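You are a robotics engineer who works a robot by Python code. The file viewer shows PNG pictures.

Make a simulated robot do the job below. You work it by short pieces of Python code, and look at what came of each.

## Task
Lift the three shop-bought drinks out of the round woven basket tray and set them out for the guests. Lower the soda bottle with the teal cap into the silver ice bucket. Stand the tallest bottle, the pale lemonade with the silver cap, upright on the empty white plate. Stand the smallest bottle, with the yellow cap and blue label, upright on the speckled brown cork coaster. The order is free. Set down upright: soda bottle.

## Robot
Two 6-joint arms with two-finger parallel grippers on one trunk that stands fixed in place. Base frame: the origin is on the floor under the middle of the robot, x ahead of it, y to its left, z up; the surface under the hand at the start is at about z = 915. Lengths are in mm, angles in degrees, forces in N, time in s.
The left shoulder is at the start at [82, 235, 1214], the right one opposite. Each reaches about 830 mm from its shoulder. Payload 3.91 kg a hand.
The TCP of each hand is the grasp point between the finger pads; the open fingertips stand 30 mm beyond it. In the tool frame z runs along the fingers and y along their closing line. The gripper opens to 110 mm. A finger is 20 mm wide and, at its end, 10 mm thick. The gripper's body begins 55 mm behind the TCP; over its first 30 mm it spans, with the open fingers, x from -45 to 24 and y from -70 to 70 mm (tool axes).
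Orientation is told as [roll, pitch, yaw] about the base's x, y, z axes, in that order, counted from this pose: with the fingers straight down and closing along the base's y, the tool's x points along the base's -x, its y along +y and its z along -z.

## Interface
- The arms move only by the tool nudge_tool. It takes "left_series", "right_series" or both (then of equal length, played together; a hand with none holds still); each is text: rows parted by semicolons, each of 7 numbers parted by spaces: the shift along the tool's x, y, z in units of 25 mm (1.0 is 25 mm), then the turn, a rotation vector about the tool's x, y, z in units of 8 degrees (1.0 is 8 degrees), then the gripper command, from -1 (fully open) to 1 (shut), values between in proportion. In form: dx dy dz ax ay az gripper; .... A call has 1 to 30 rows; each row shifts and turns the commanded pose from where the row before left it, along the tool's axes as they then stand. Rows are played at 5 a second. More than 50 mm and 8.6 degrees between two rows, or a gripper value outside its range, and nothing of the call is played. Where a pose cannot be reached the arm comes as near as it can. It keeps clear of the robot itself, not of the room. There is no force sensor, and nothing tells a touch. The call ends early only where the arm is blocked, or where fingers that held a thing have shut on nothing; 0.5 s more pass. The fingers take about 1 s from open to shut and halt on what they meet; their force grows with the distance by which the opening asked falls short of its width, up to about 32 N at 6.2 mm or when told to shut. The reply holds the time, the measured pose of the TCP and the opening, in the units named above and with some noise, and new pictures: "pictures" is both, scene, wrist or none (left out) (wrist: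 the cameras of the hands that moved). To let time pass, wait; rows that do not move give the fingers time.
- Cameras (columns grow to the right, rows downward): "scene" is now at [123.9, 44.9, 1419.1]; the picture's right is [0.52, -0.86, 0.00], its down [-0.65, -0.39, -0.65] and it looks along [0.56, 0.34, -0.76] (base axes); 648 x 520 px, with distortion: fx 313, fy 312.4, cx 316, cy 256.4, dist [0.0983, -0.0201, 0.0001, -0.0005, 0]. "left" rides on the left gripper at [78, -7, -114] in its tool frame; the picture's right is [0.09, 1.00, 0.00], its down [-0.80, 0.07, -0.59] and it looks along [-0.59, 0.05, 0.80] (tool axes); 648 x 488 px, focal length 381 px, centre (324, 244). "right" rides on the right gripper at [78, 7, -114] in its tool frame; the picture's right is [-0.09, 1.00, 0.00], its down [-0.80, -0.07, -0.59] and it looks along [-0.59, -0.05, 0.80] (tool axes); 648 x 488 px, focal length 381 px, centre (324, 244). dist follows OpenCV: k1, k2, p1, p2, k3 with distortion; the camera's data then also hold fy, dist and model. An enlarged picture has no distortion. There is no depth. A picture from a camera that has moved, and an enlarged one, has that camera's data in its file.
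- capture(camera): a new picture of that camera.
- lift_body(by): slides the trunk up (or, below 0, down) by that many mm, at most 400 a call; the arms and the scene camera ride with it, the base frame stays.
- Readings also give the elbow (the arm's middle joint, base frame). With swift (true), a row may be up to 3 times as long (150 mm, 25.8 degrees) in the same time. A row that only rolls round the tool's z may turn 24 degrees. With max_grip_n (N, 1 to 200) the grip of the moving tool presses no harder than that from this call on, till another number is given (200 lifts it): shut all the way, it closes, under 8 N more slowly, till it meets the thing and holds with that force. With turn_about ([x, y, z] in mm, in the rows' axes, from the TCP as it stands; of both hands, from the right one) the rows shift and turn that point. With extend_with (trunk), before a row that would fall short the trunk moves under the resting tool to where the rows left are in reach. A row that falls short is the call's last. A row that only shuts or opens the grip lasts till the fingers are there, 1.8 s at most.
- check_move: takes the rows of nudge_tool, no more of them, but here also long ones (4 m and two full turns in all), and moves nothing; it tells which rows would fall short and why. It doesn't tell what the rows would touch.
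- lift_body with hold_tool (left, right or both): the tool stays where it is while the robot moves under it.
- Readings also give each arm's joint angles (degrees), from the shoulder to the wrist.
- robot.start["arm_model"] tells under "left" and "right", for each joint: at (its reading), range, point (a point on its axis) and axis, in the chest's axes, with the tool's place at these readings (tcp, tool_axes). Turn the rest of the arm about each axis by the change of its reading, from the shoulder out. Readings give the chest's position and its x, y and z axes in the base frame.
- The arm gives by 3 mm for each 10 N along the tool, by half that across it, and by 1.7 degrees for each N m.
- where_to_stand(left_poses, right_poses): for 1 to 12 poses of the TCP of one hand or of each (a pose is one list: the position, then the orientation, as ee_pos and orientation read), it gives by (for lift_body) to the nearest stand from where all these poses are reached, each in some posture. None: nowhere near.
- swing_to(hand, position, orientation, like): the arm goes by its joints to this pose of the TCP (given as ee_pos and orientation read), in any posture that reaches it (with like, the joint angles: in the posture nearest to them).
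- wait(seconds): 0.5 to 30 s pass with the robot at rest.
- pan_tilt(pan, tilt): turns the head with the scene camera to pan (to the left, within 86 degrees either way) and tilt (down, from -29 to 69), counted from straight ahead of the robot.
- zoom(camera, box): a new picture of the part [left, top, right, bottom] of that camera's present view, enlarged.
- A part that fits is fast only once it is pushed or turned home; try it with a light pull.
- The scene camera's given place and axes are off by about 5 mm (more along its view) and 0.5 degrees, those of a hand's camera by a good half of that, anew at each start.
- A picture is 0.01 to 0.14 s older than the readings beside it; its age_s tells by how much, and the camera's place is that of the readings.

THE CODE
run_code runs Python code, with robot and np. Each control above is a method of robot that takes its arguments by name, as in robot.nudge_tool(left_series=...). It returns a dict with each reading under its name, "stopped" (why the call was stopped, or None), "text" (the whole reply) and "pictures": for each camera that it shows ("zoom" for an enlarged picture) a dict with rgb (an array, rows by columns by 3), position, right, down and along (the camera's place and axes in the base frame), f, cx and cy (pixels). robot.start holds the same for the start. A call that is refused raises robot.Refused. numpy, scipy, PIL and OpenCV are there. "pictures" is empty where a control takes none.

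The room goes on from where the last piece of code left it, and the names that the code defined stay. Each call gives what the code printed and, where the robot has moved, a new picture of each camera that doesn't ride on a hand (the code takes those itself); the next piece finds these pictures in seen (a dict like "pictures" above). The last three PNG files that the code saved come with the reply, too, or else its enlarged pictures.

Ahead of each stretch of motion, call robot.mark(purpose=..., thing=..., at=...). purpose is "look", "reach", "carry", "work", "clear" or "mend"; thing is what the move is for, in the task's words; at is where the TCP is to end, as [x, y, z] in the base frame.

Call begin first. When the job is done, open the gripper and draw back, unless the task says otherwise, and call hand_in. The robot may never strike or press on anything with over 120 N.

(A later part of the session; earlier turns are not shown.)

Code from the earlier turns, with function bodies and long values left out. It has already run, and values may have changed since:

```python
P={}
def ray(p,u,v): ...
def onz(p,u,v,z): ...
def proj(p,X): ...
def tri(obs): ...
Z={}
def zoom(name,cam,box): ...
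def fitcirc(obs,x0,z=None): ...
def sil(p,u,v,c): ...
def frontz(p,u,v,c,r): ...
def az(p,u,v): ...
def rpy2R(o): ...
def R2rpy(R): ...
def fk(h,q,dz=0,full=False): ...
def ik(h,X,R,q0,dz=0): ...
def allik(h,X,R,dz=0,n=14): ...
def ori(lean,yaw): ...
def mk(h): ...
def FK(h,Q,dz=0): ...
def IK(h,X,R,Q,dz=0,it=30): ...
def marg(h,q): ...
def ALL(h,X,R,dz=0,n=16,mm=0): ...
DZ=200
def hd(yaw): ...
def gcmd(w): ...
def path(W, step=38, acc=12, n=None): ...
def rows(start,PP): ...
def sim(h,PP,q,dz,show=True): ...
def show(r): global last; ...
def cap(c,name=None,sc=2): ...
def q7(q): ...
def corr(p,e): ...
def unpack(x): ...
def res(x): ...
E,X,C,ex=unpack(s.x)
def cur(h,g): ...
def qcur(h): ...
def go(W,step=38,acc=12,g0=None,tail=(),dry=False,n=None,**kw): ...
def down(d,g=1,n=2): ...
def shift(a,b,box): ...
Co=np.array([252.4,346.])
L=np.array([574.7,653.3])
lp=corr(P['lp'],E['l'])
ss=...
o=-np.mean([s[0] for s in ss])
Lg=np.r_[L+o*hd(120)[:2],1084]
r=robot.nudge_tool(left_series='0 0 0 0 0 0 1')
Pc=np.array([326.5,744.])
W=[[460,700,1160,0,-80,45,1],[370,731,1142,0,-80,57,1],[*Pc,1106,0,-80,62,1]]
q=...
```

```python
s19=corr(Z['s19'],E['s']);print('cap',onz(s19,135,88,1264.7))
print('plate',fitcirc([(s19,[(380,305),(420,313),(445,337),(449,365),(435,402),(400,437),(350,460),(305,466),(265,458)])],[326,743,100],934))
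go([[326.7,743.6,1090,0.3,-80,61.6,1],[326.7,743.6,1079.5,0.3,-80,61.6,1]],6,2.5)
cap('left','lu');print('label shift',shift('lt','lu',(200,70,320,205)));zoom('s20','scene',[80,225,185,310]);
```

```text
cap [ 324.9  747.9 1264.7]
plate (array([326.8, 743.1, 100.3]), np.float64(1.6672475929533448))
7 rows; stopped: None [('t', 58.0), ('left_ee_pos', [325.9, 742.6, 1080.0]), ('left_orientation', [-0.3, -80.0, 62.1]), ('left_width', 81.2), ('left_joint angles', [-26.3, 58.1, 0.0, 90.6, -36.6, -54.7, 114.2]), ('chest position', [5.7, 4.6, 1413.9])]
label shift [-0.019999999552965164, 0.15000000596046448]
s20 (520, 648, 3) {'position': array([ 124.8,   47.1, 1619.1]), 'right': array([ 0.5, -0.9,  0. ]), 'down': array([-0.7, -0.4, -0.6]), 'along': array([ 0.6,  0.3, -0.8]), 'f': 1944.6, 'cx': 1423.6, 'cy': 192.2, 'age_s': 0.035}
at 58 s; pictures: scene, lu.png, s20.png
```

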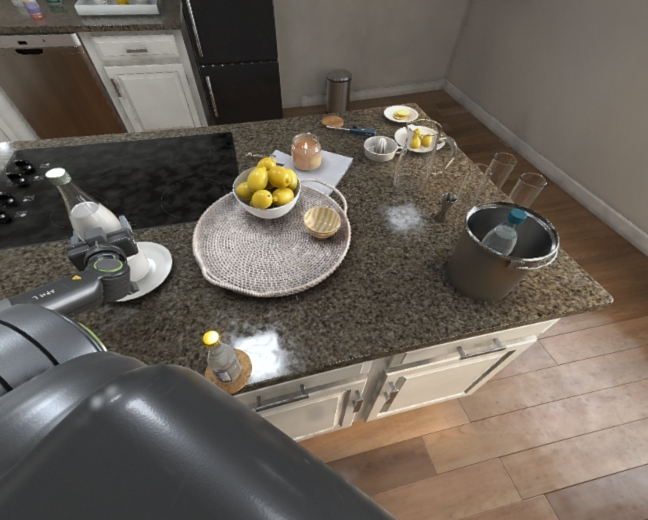

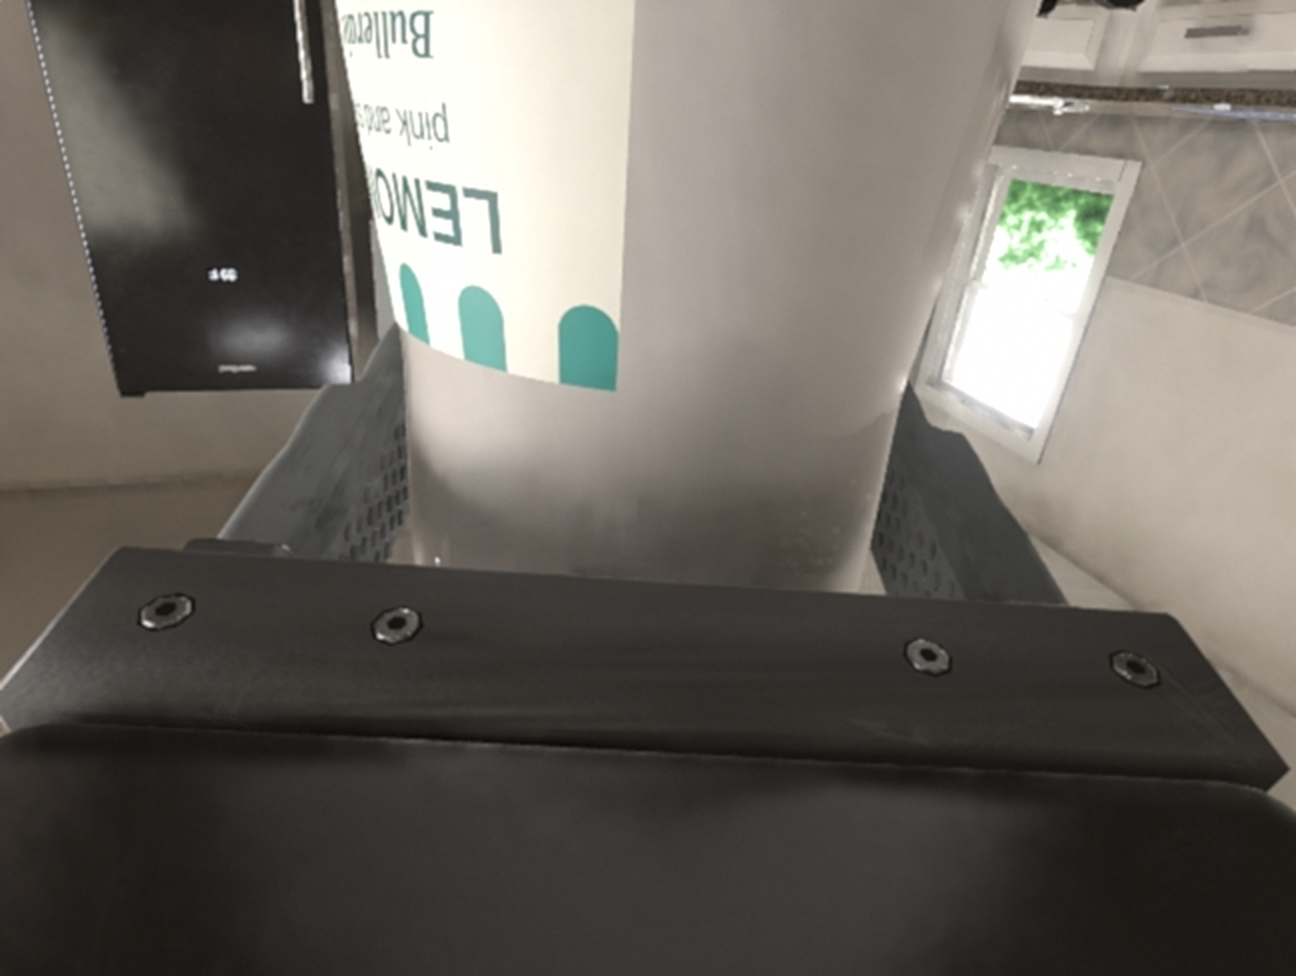

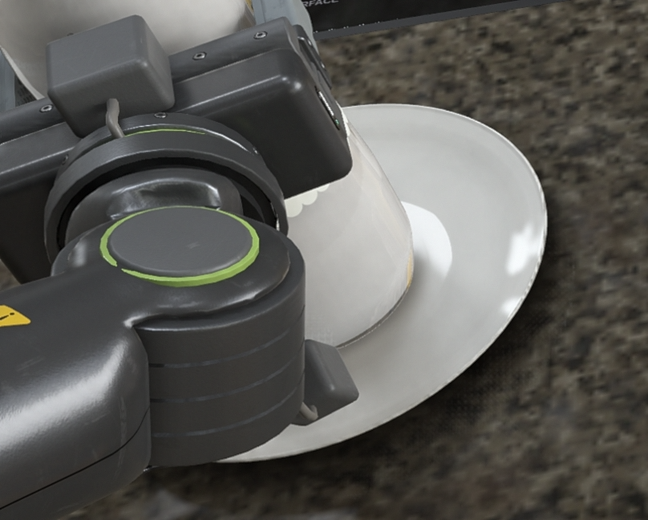

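```python
down(3)
cap('left','lv');print('label shift',shift('lt','lv',(200,70,320,205)))
```

```text
2 rows; stopped: None [('t', 58.6), ('left_ee_pos', [326.3, 742.4, 1079.9]), ('left_orientation', [0.6, -80.1, 61.2]), ('left_width', 81.2), ('left_joint angles', [-26.0, 58.0, 0.0, 90.1, -36.8, -54.3, 114.1]), ('chest position', [4.4, 3.4, 1413.7])]
label shift [-0.03999999910593033, 0.1899999976158142]
at 59 s; pictures: scene, lv.png
```

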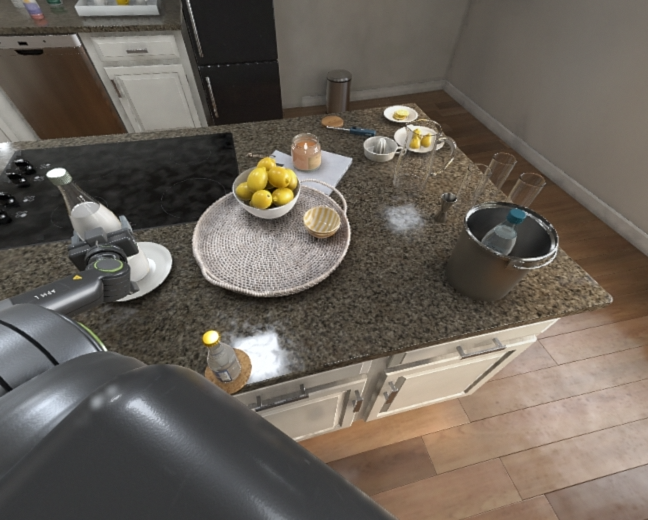

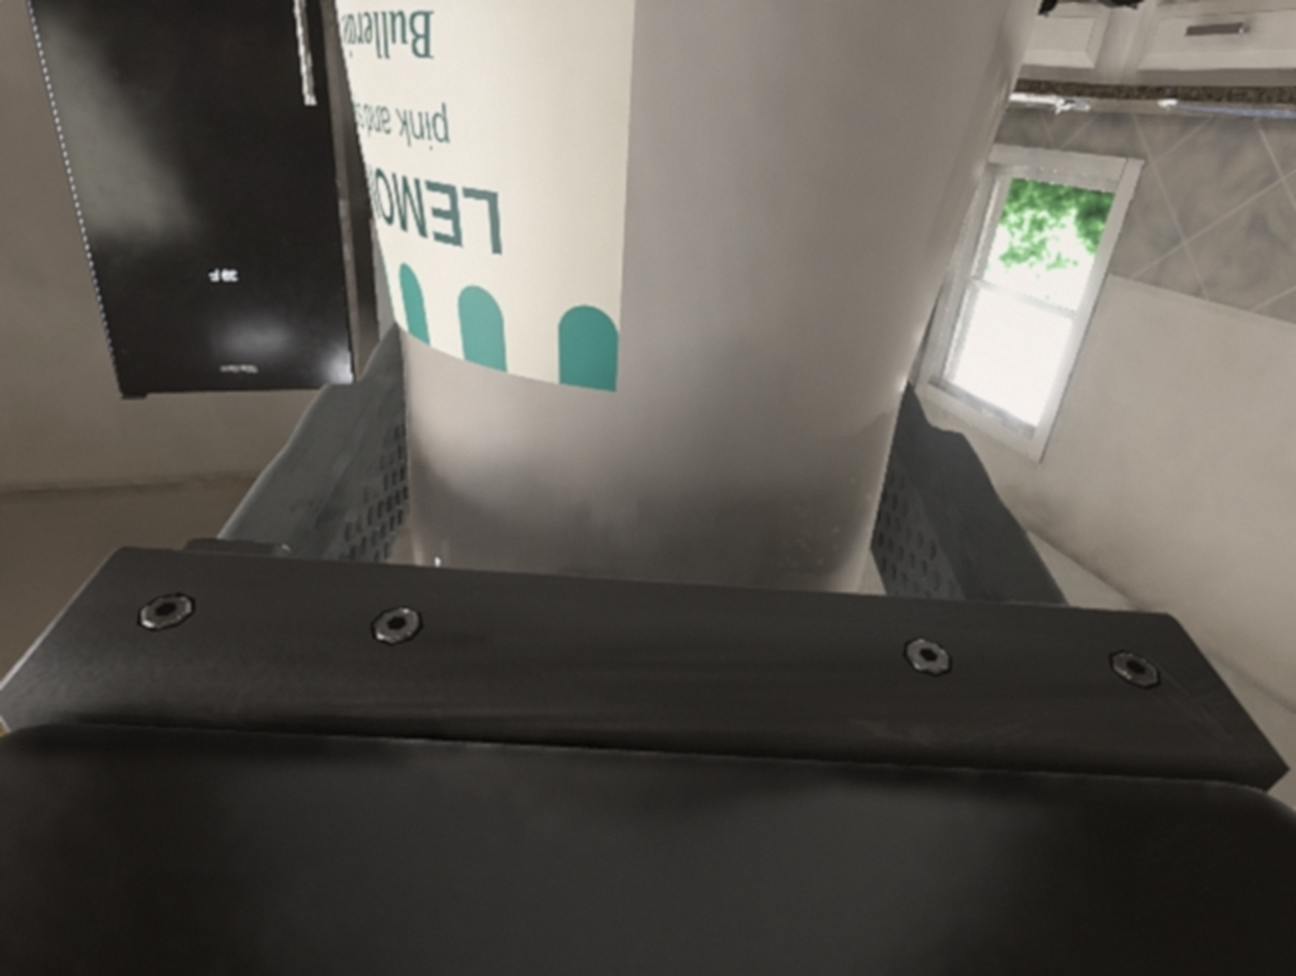

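```python
c=cur('left',-1);end=c[:3]-125*hd(62)+[0,0,12]
robot.mark(purpose='clear',thing='tallest bottle, the pale lemonade with the silver cap',at=[float(x) for x in end])
r=robot.nudge_tool(left_series='0 0 0 0 0 0 -1');last=r;print(r['left_ee_pos'],r['left_width'],r['stopped'])
assert r['left_width']>104
go([[*end,0,-80,62,-1]],26,8)
cap('left','lw');cap('scene','final');zoom('s21','scene',[30,150,280,400]);
```

```text
[326.4, 742.9, 1077.0] 110.0 None
8 rows; stopped: None [('t', 62.6), ('left_ee_pos', [266.3, 632.6, 1090.5]), ('left_orientation', [-1.0, -80.4, 62.6]), ('left_width', 110.0), ('left_joint angles', [-38.1, 50.9, 0.0, 112.9, -43.3, -68.6, 110.0]), ('chest position', [3.3, -0.1, 1414.4])]
s21 (520, 648, 3) {'position': array([ 122.5,   42.6, 1619.5]), 'right': array([ 0.5, -0.9, -0. ]), 'down': array([-0.6, -0.4, -0.7]), 'along': array([ 0.6,  0.3, -0.8]), 'f': 660.5, 'cx': 644.9, 'cy': 222.1, 'age_s': 0.024}
at 63 s; pictures: scene, lw.png, final.png, s21.png
```

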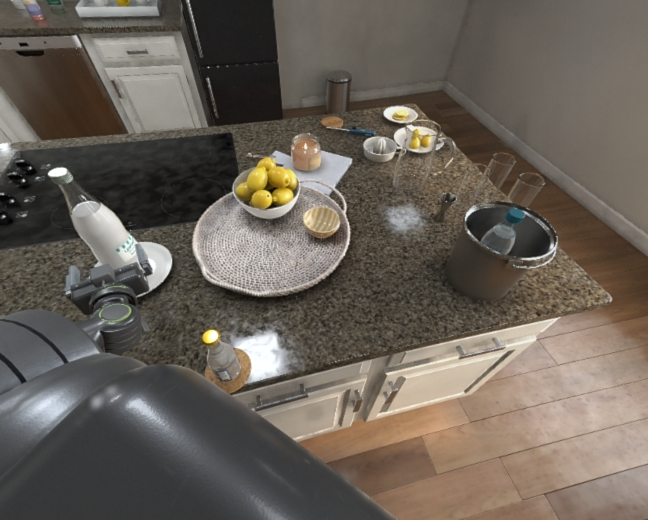

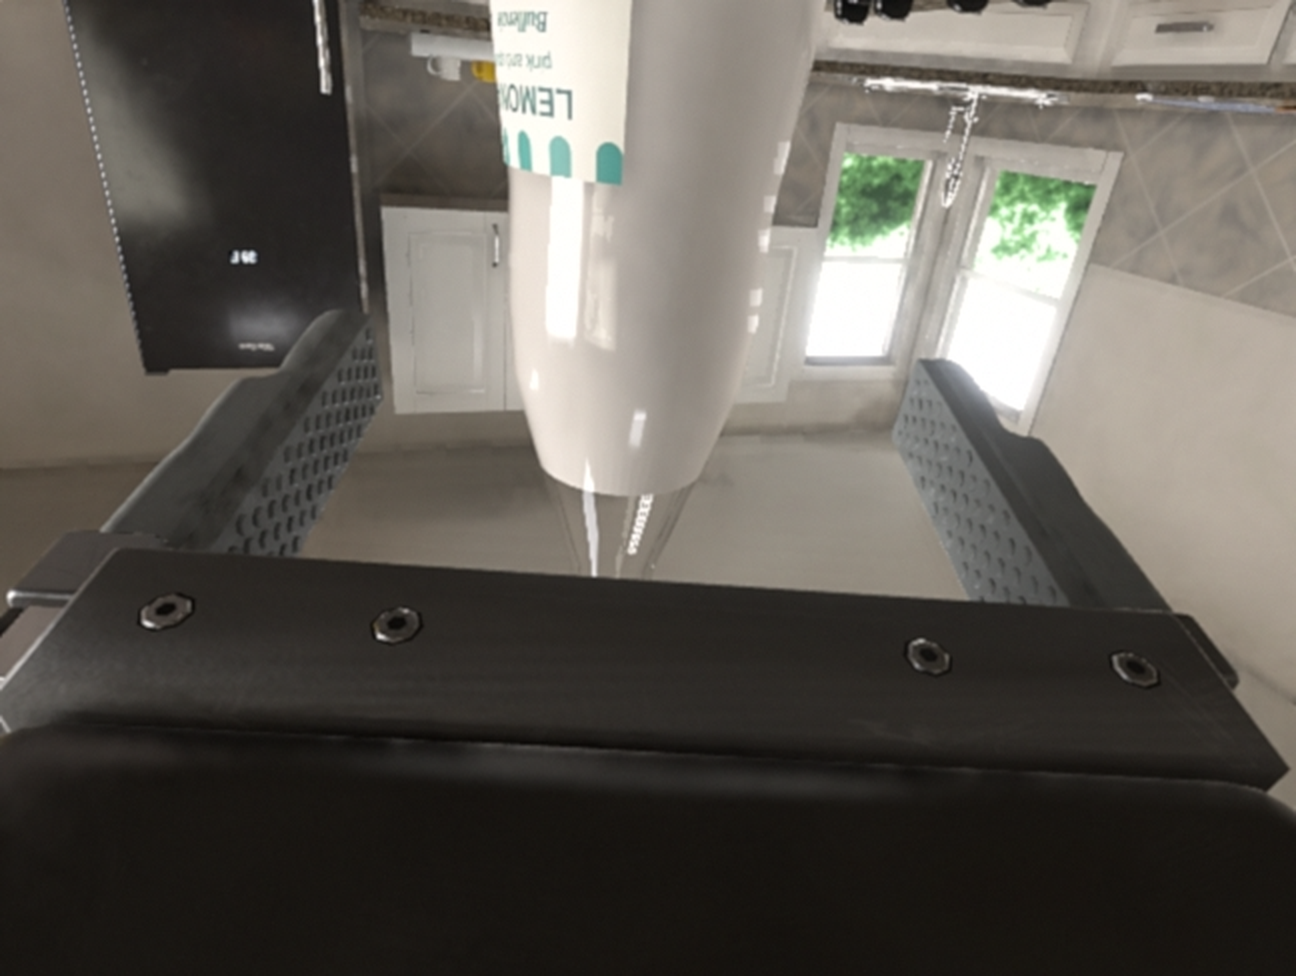

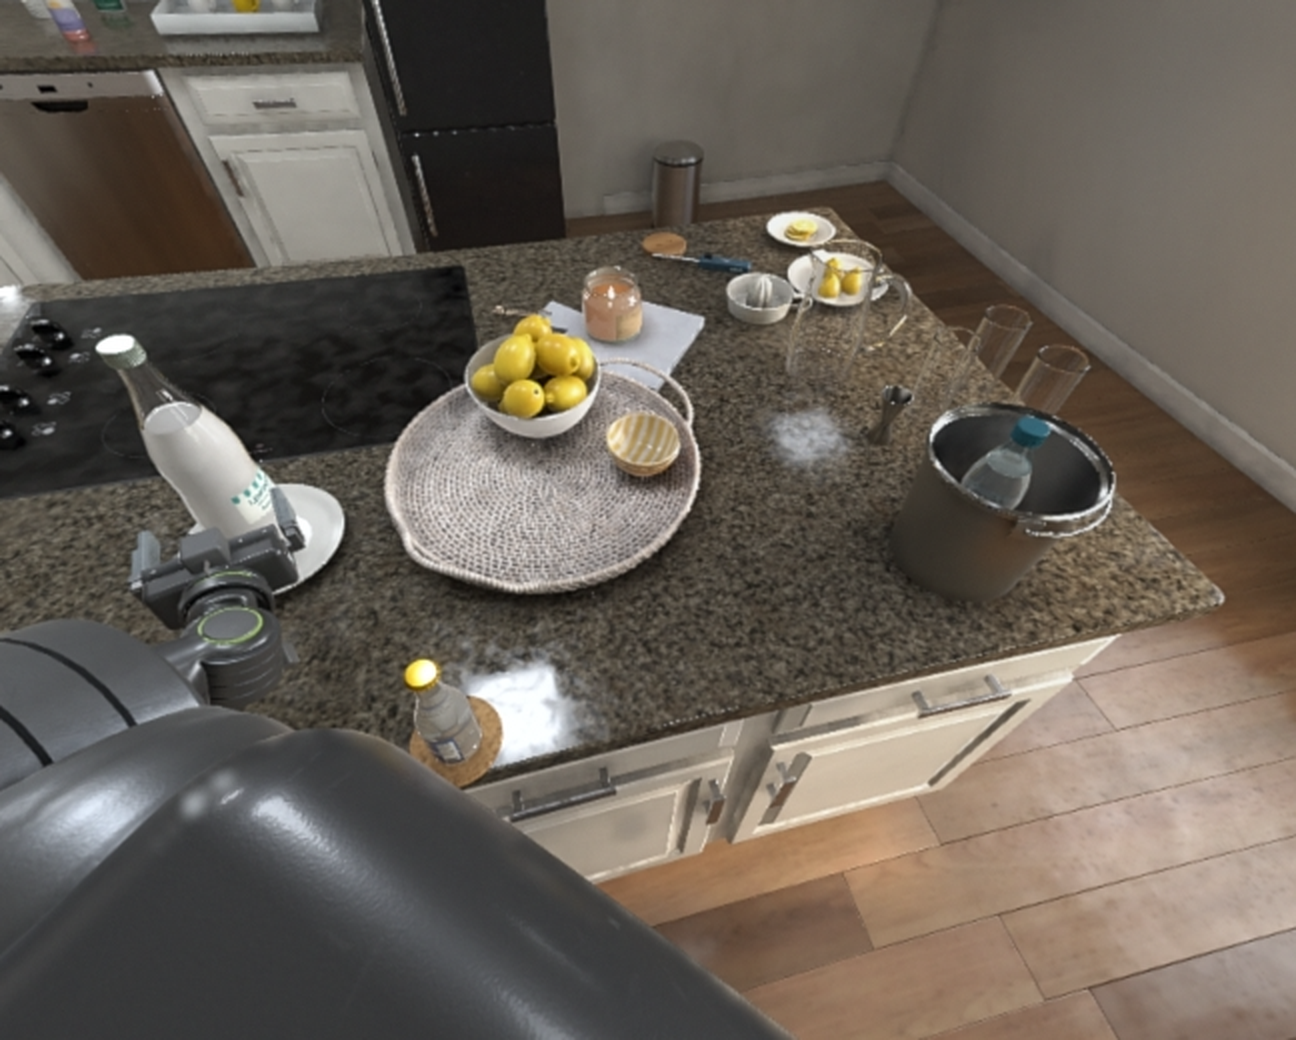

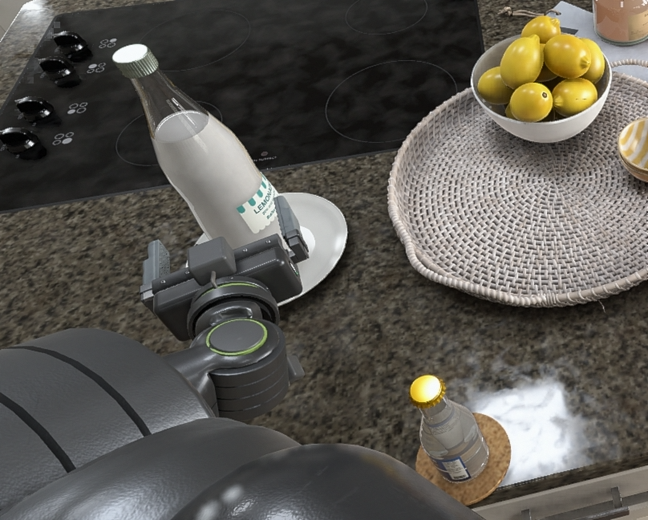

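```python
F=corr(P['final'],E['s']);s21=corr(Z['s21'],E['s'])
print('lemonade cap',onz(s21,130,53,1239),'plate',Pc)
print('yellow cap',onz(s21,426,389,1085),'coaster',Co)
print('teal cap',onz(F,1035/2,425/2,1144),'bucket',C['bbase'][:2])
zoom('s22','scene',[430,170,580,310]);
```

```text
lemonade cap [ 325.2  743.7 1239. ] plate [326.5 744. ]
yellow cap [ 250.5  342.4 1085. ] coaster [252.4 346. ]
teal cap [ 806.1  -55.9 1144. ] bucket [804.8 -56.7]
s22 (520, 648, 3) {'position': array([ 122.5,   42.6, 1619.5]), 'right': array([ 0.5, -0.9, -0. ]), 'down': array([-0.6, -0.4, -0.7]), 'along': array([ 0.6,  0.3, -0.8]), 'f': 1179.5, 'cx': -359.1, 'cy': 320.1, 'age_s': 0.024}
at 63 s; pictures: s22.png
```

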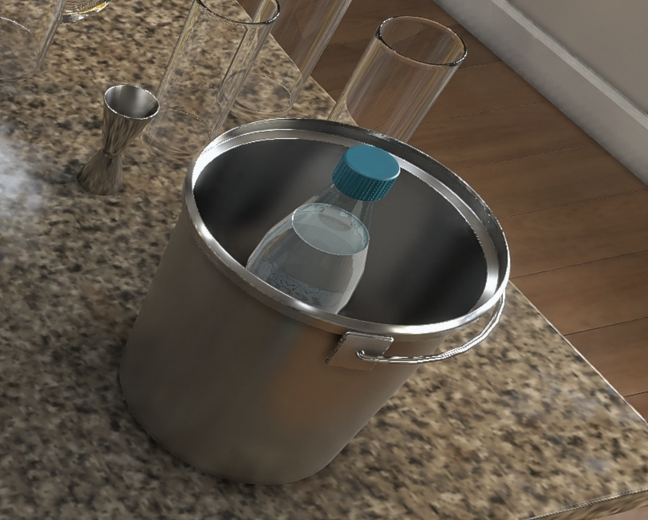

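Request:
hand_in()

```text
Handed in.
```

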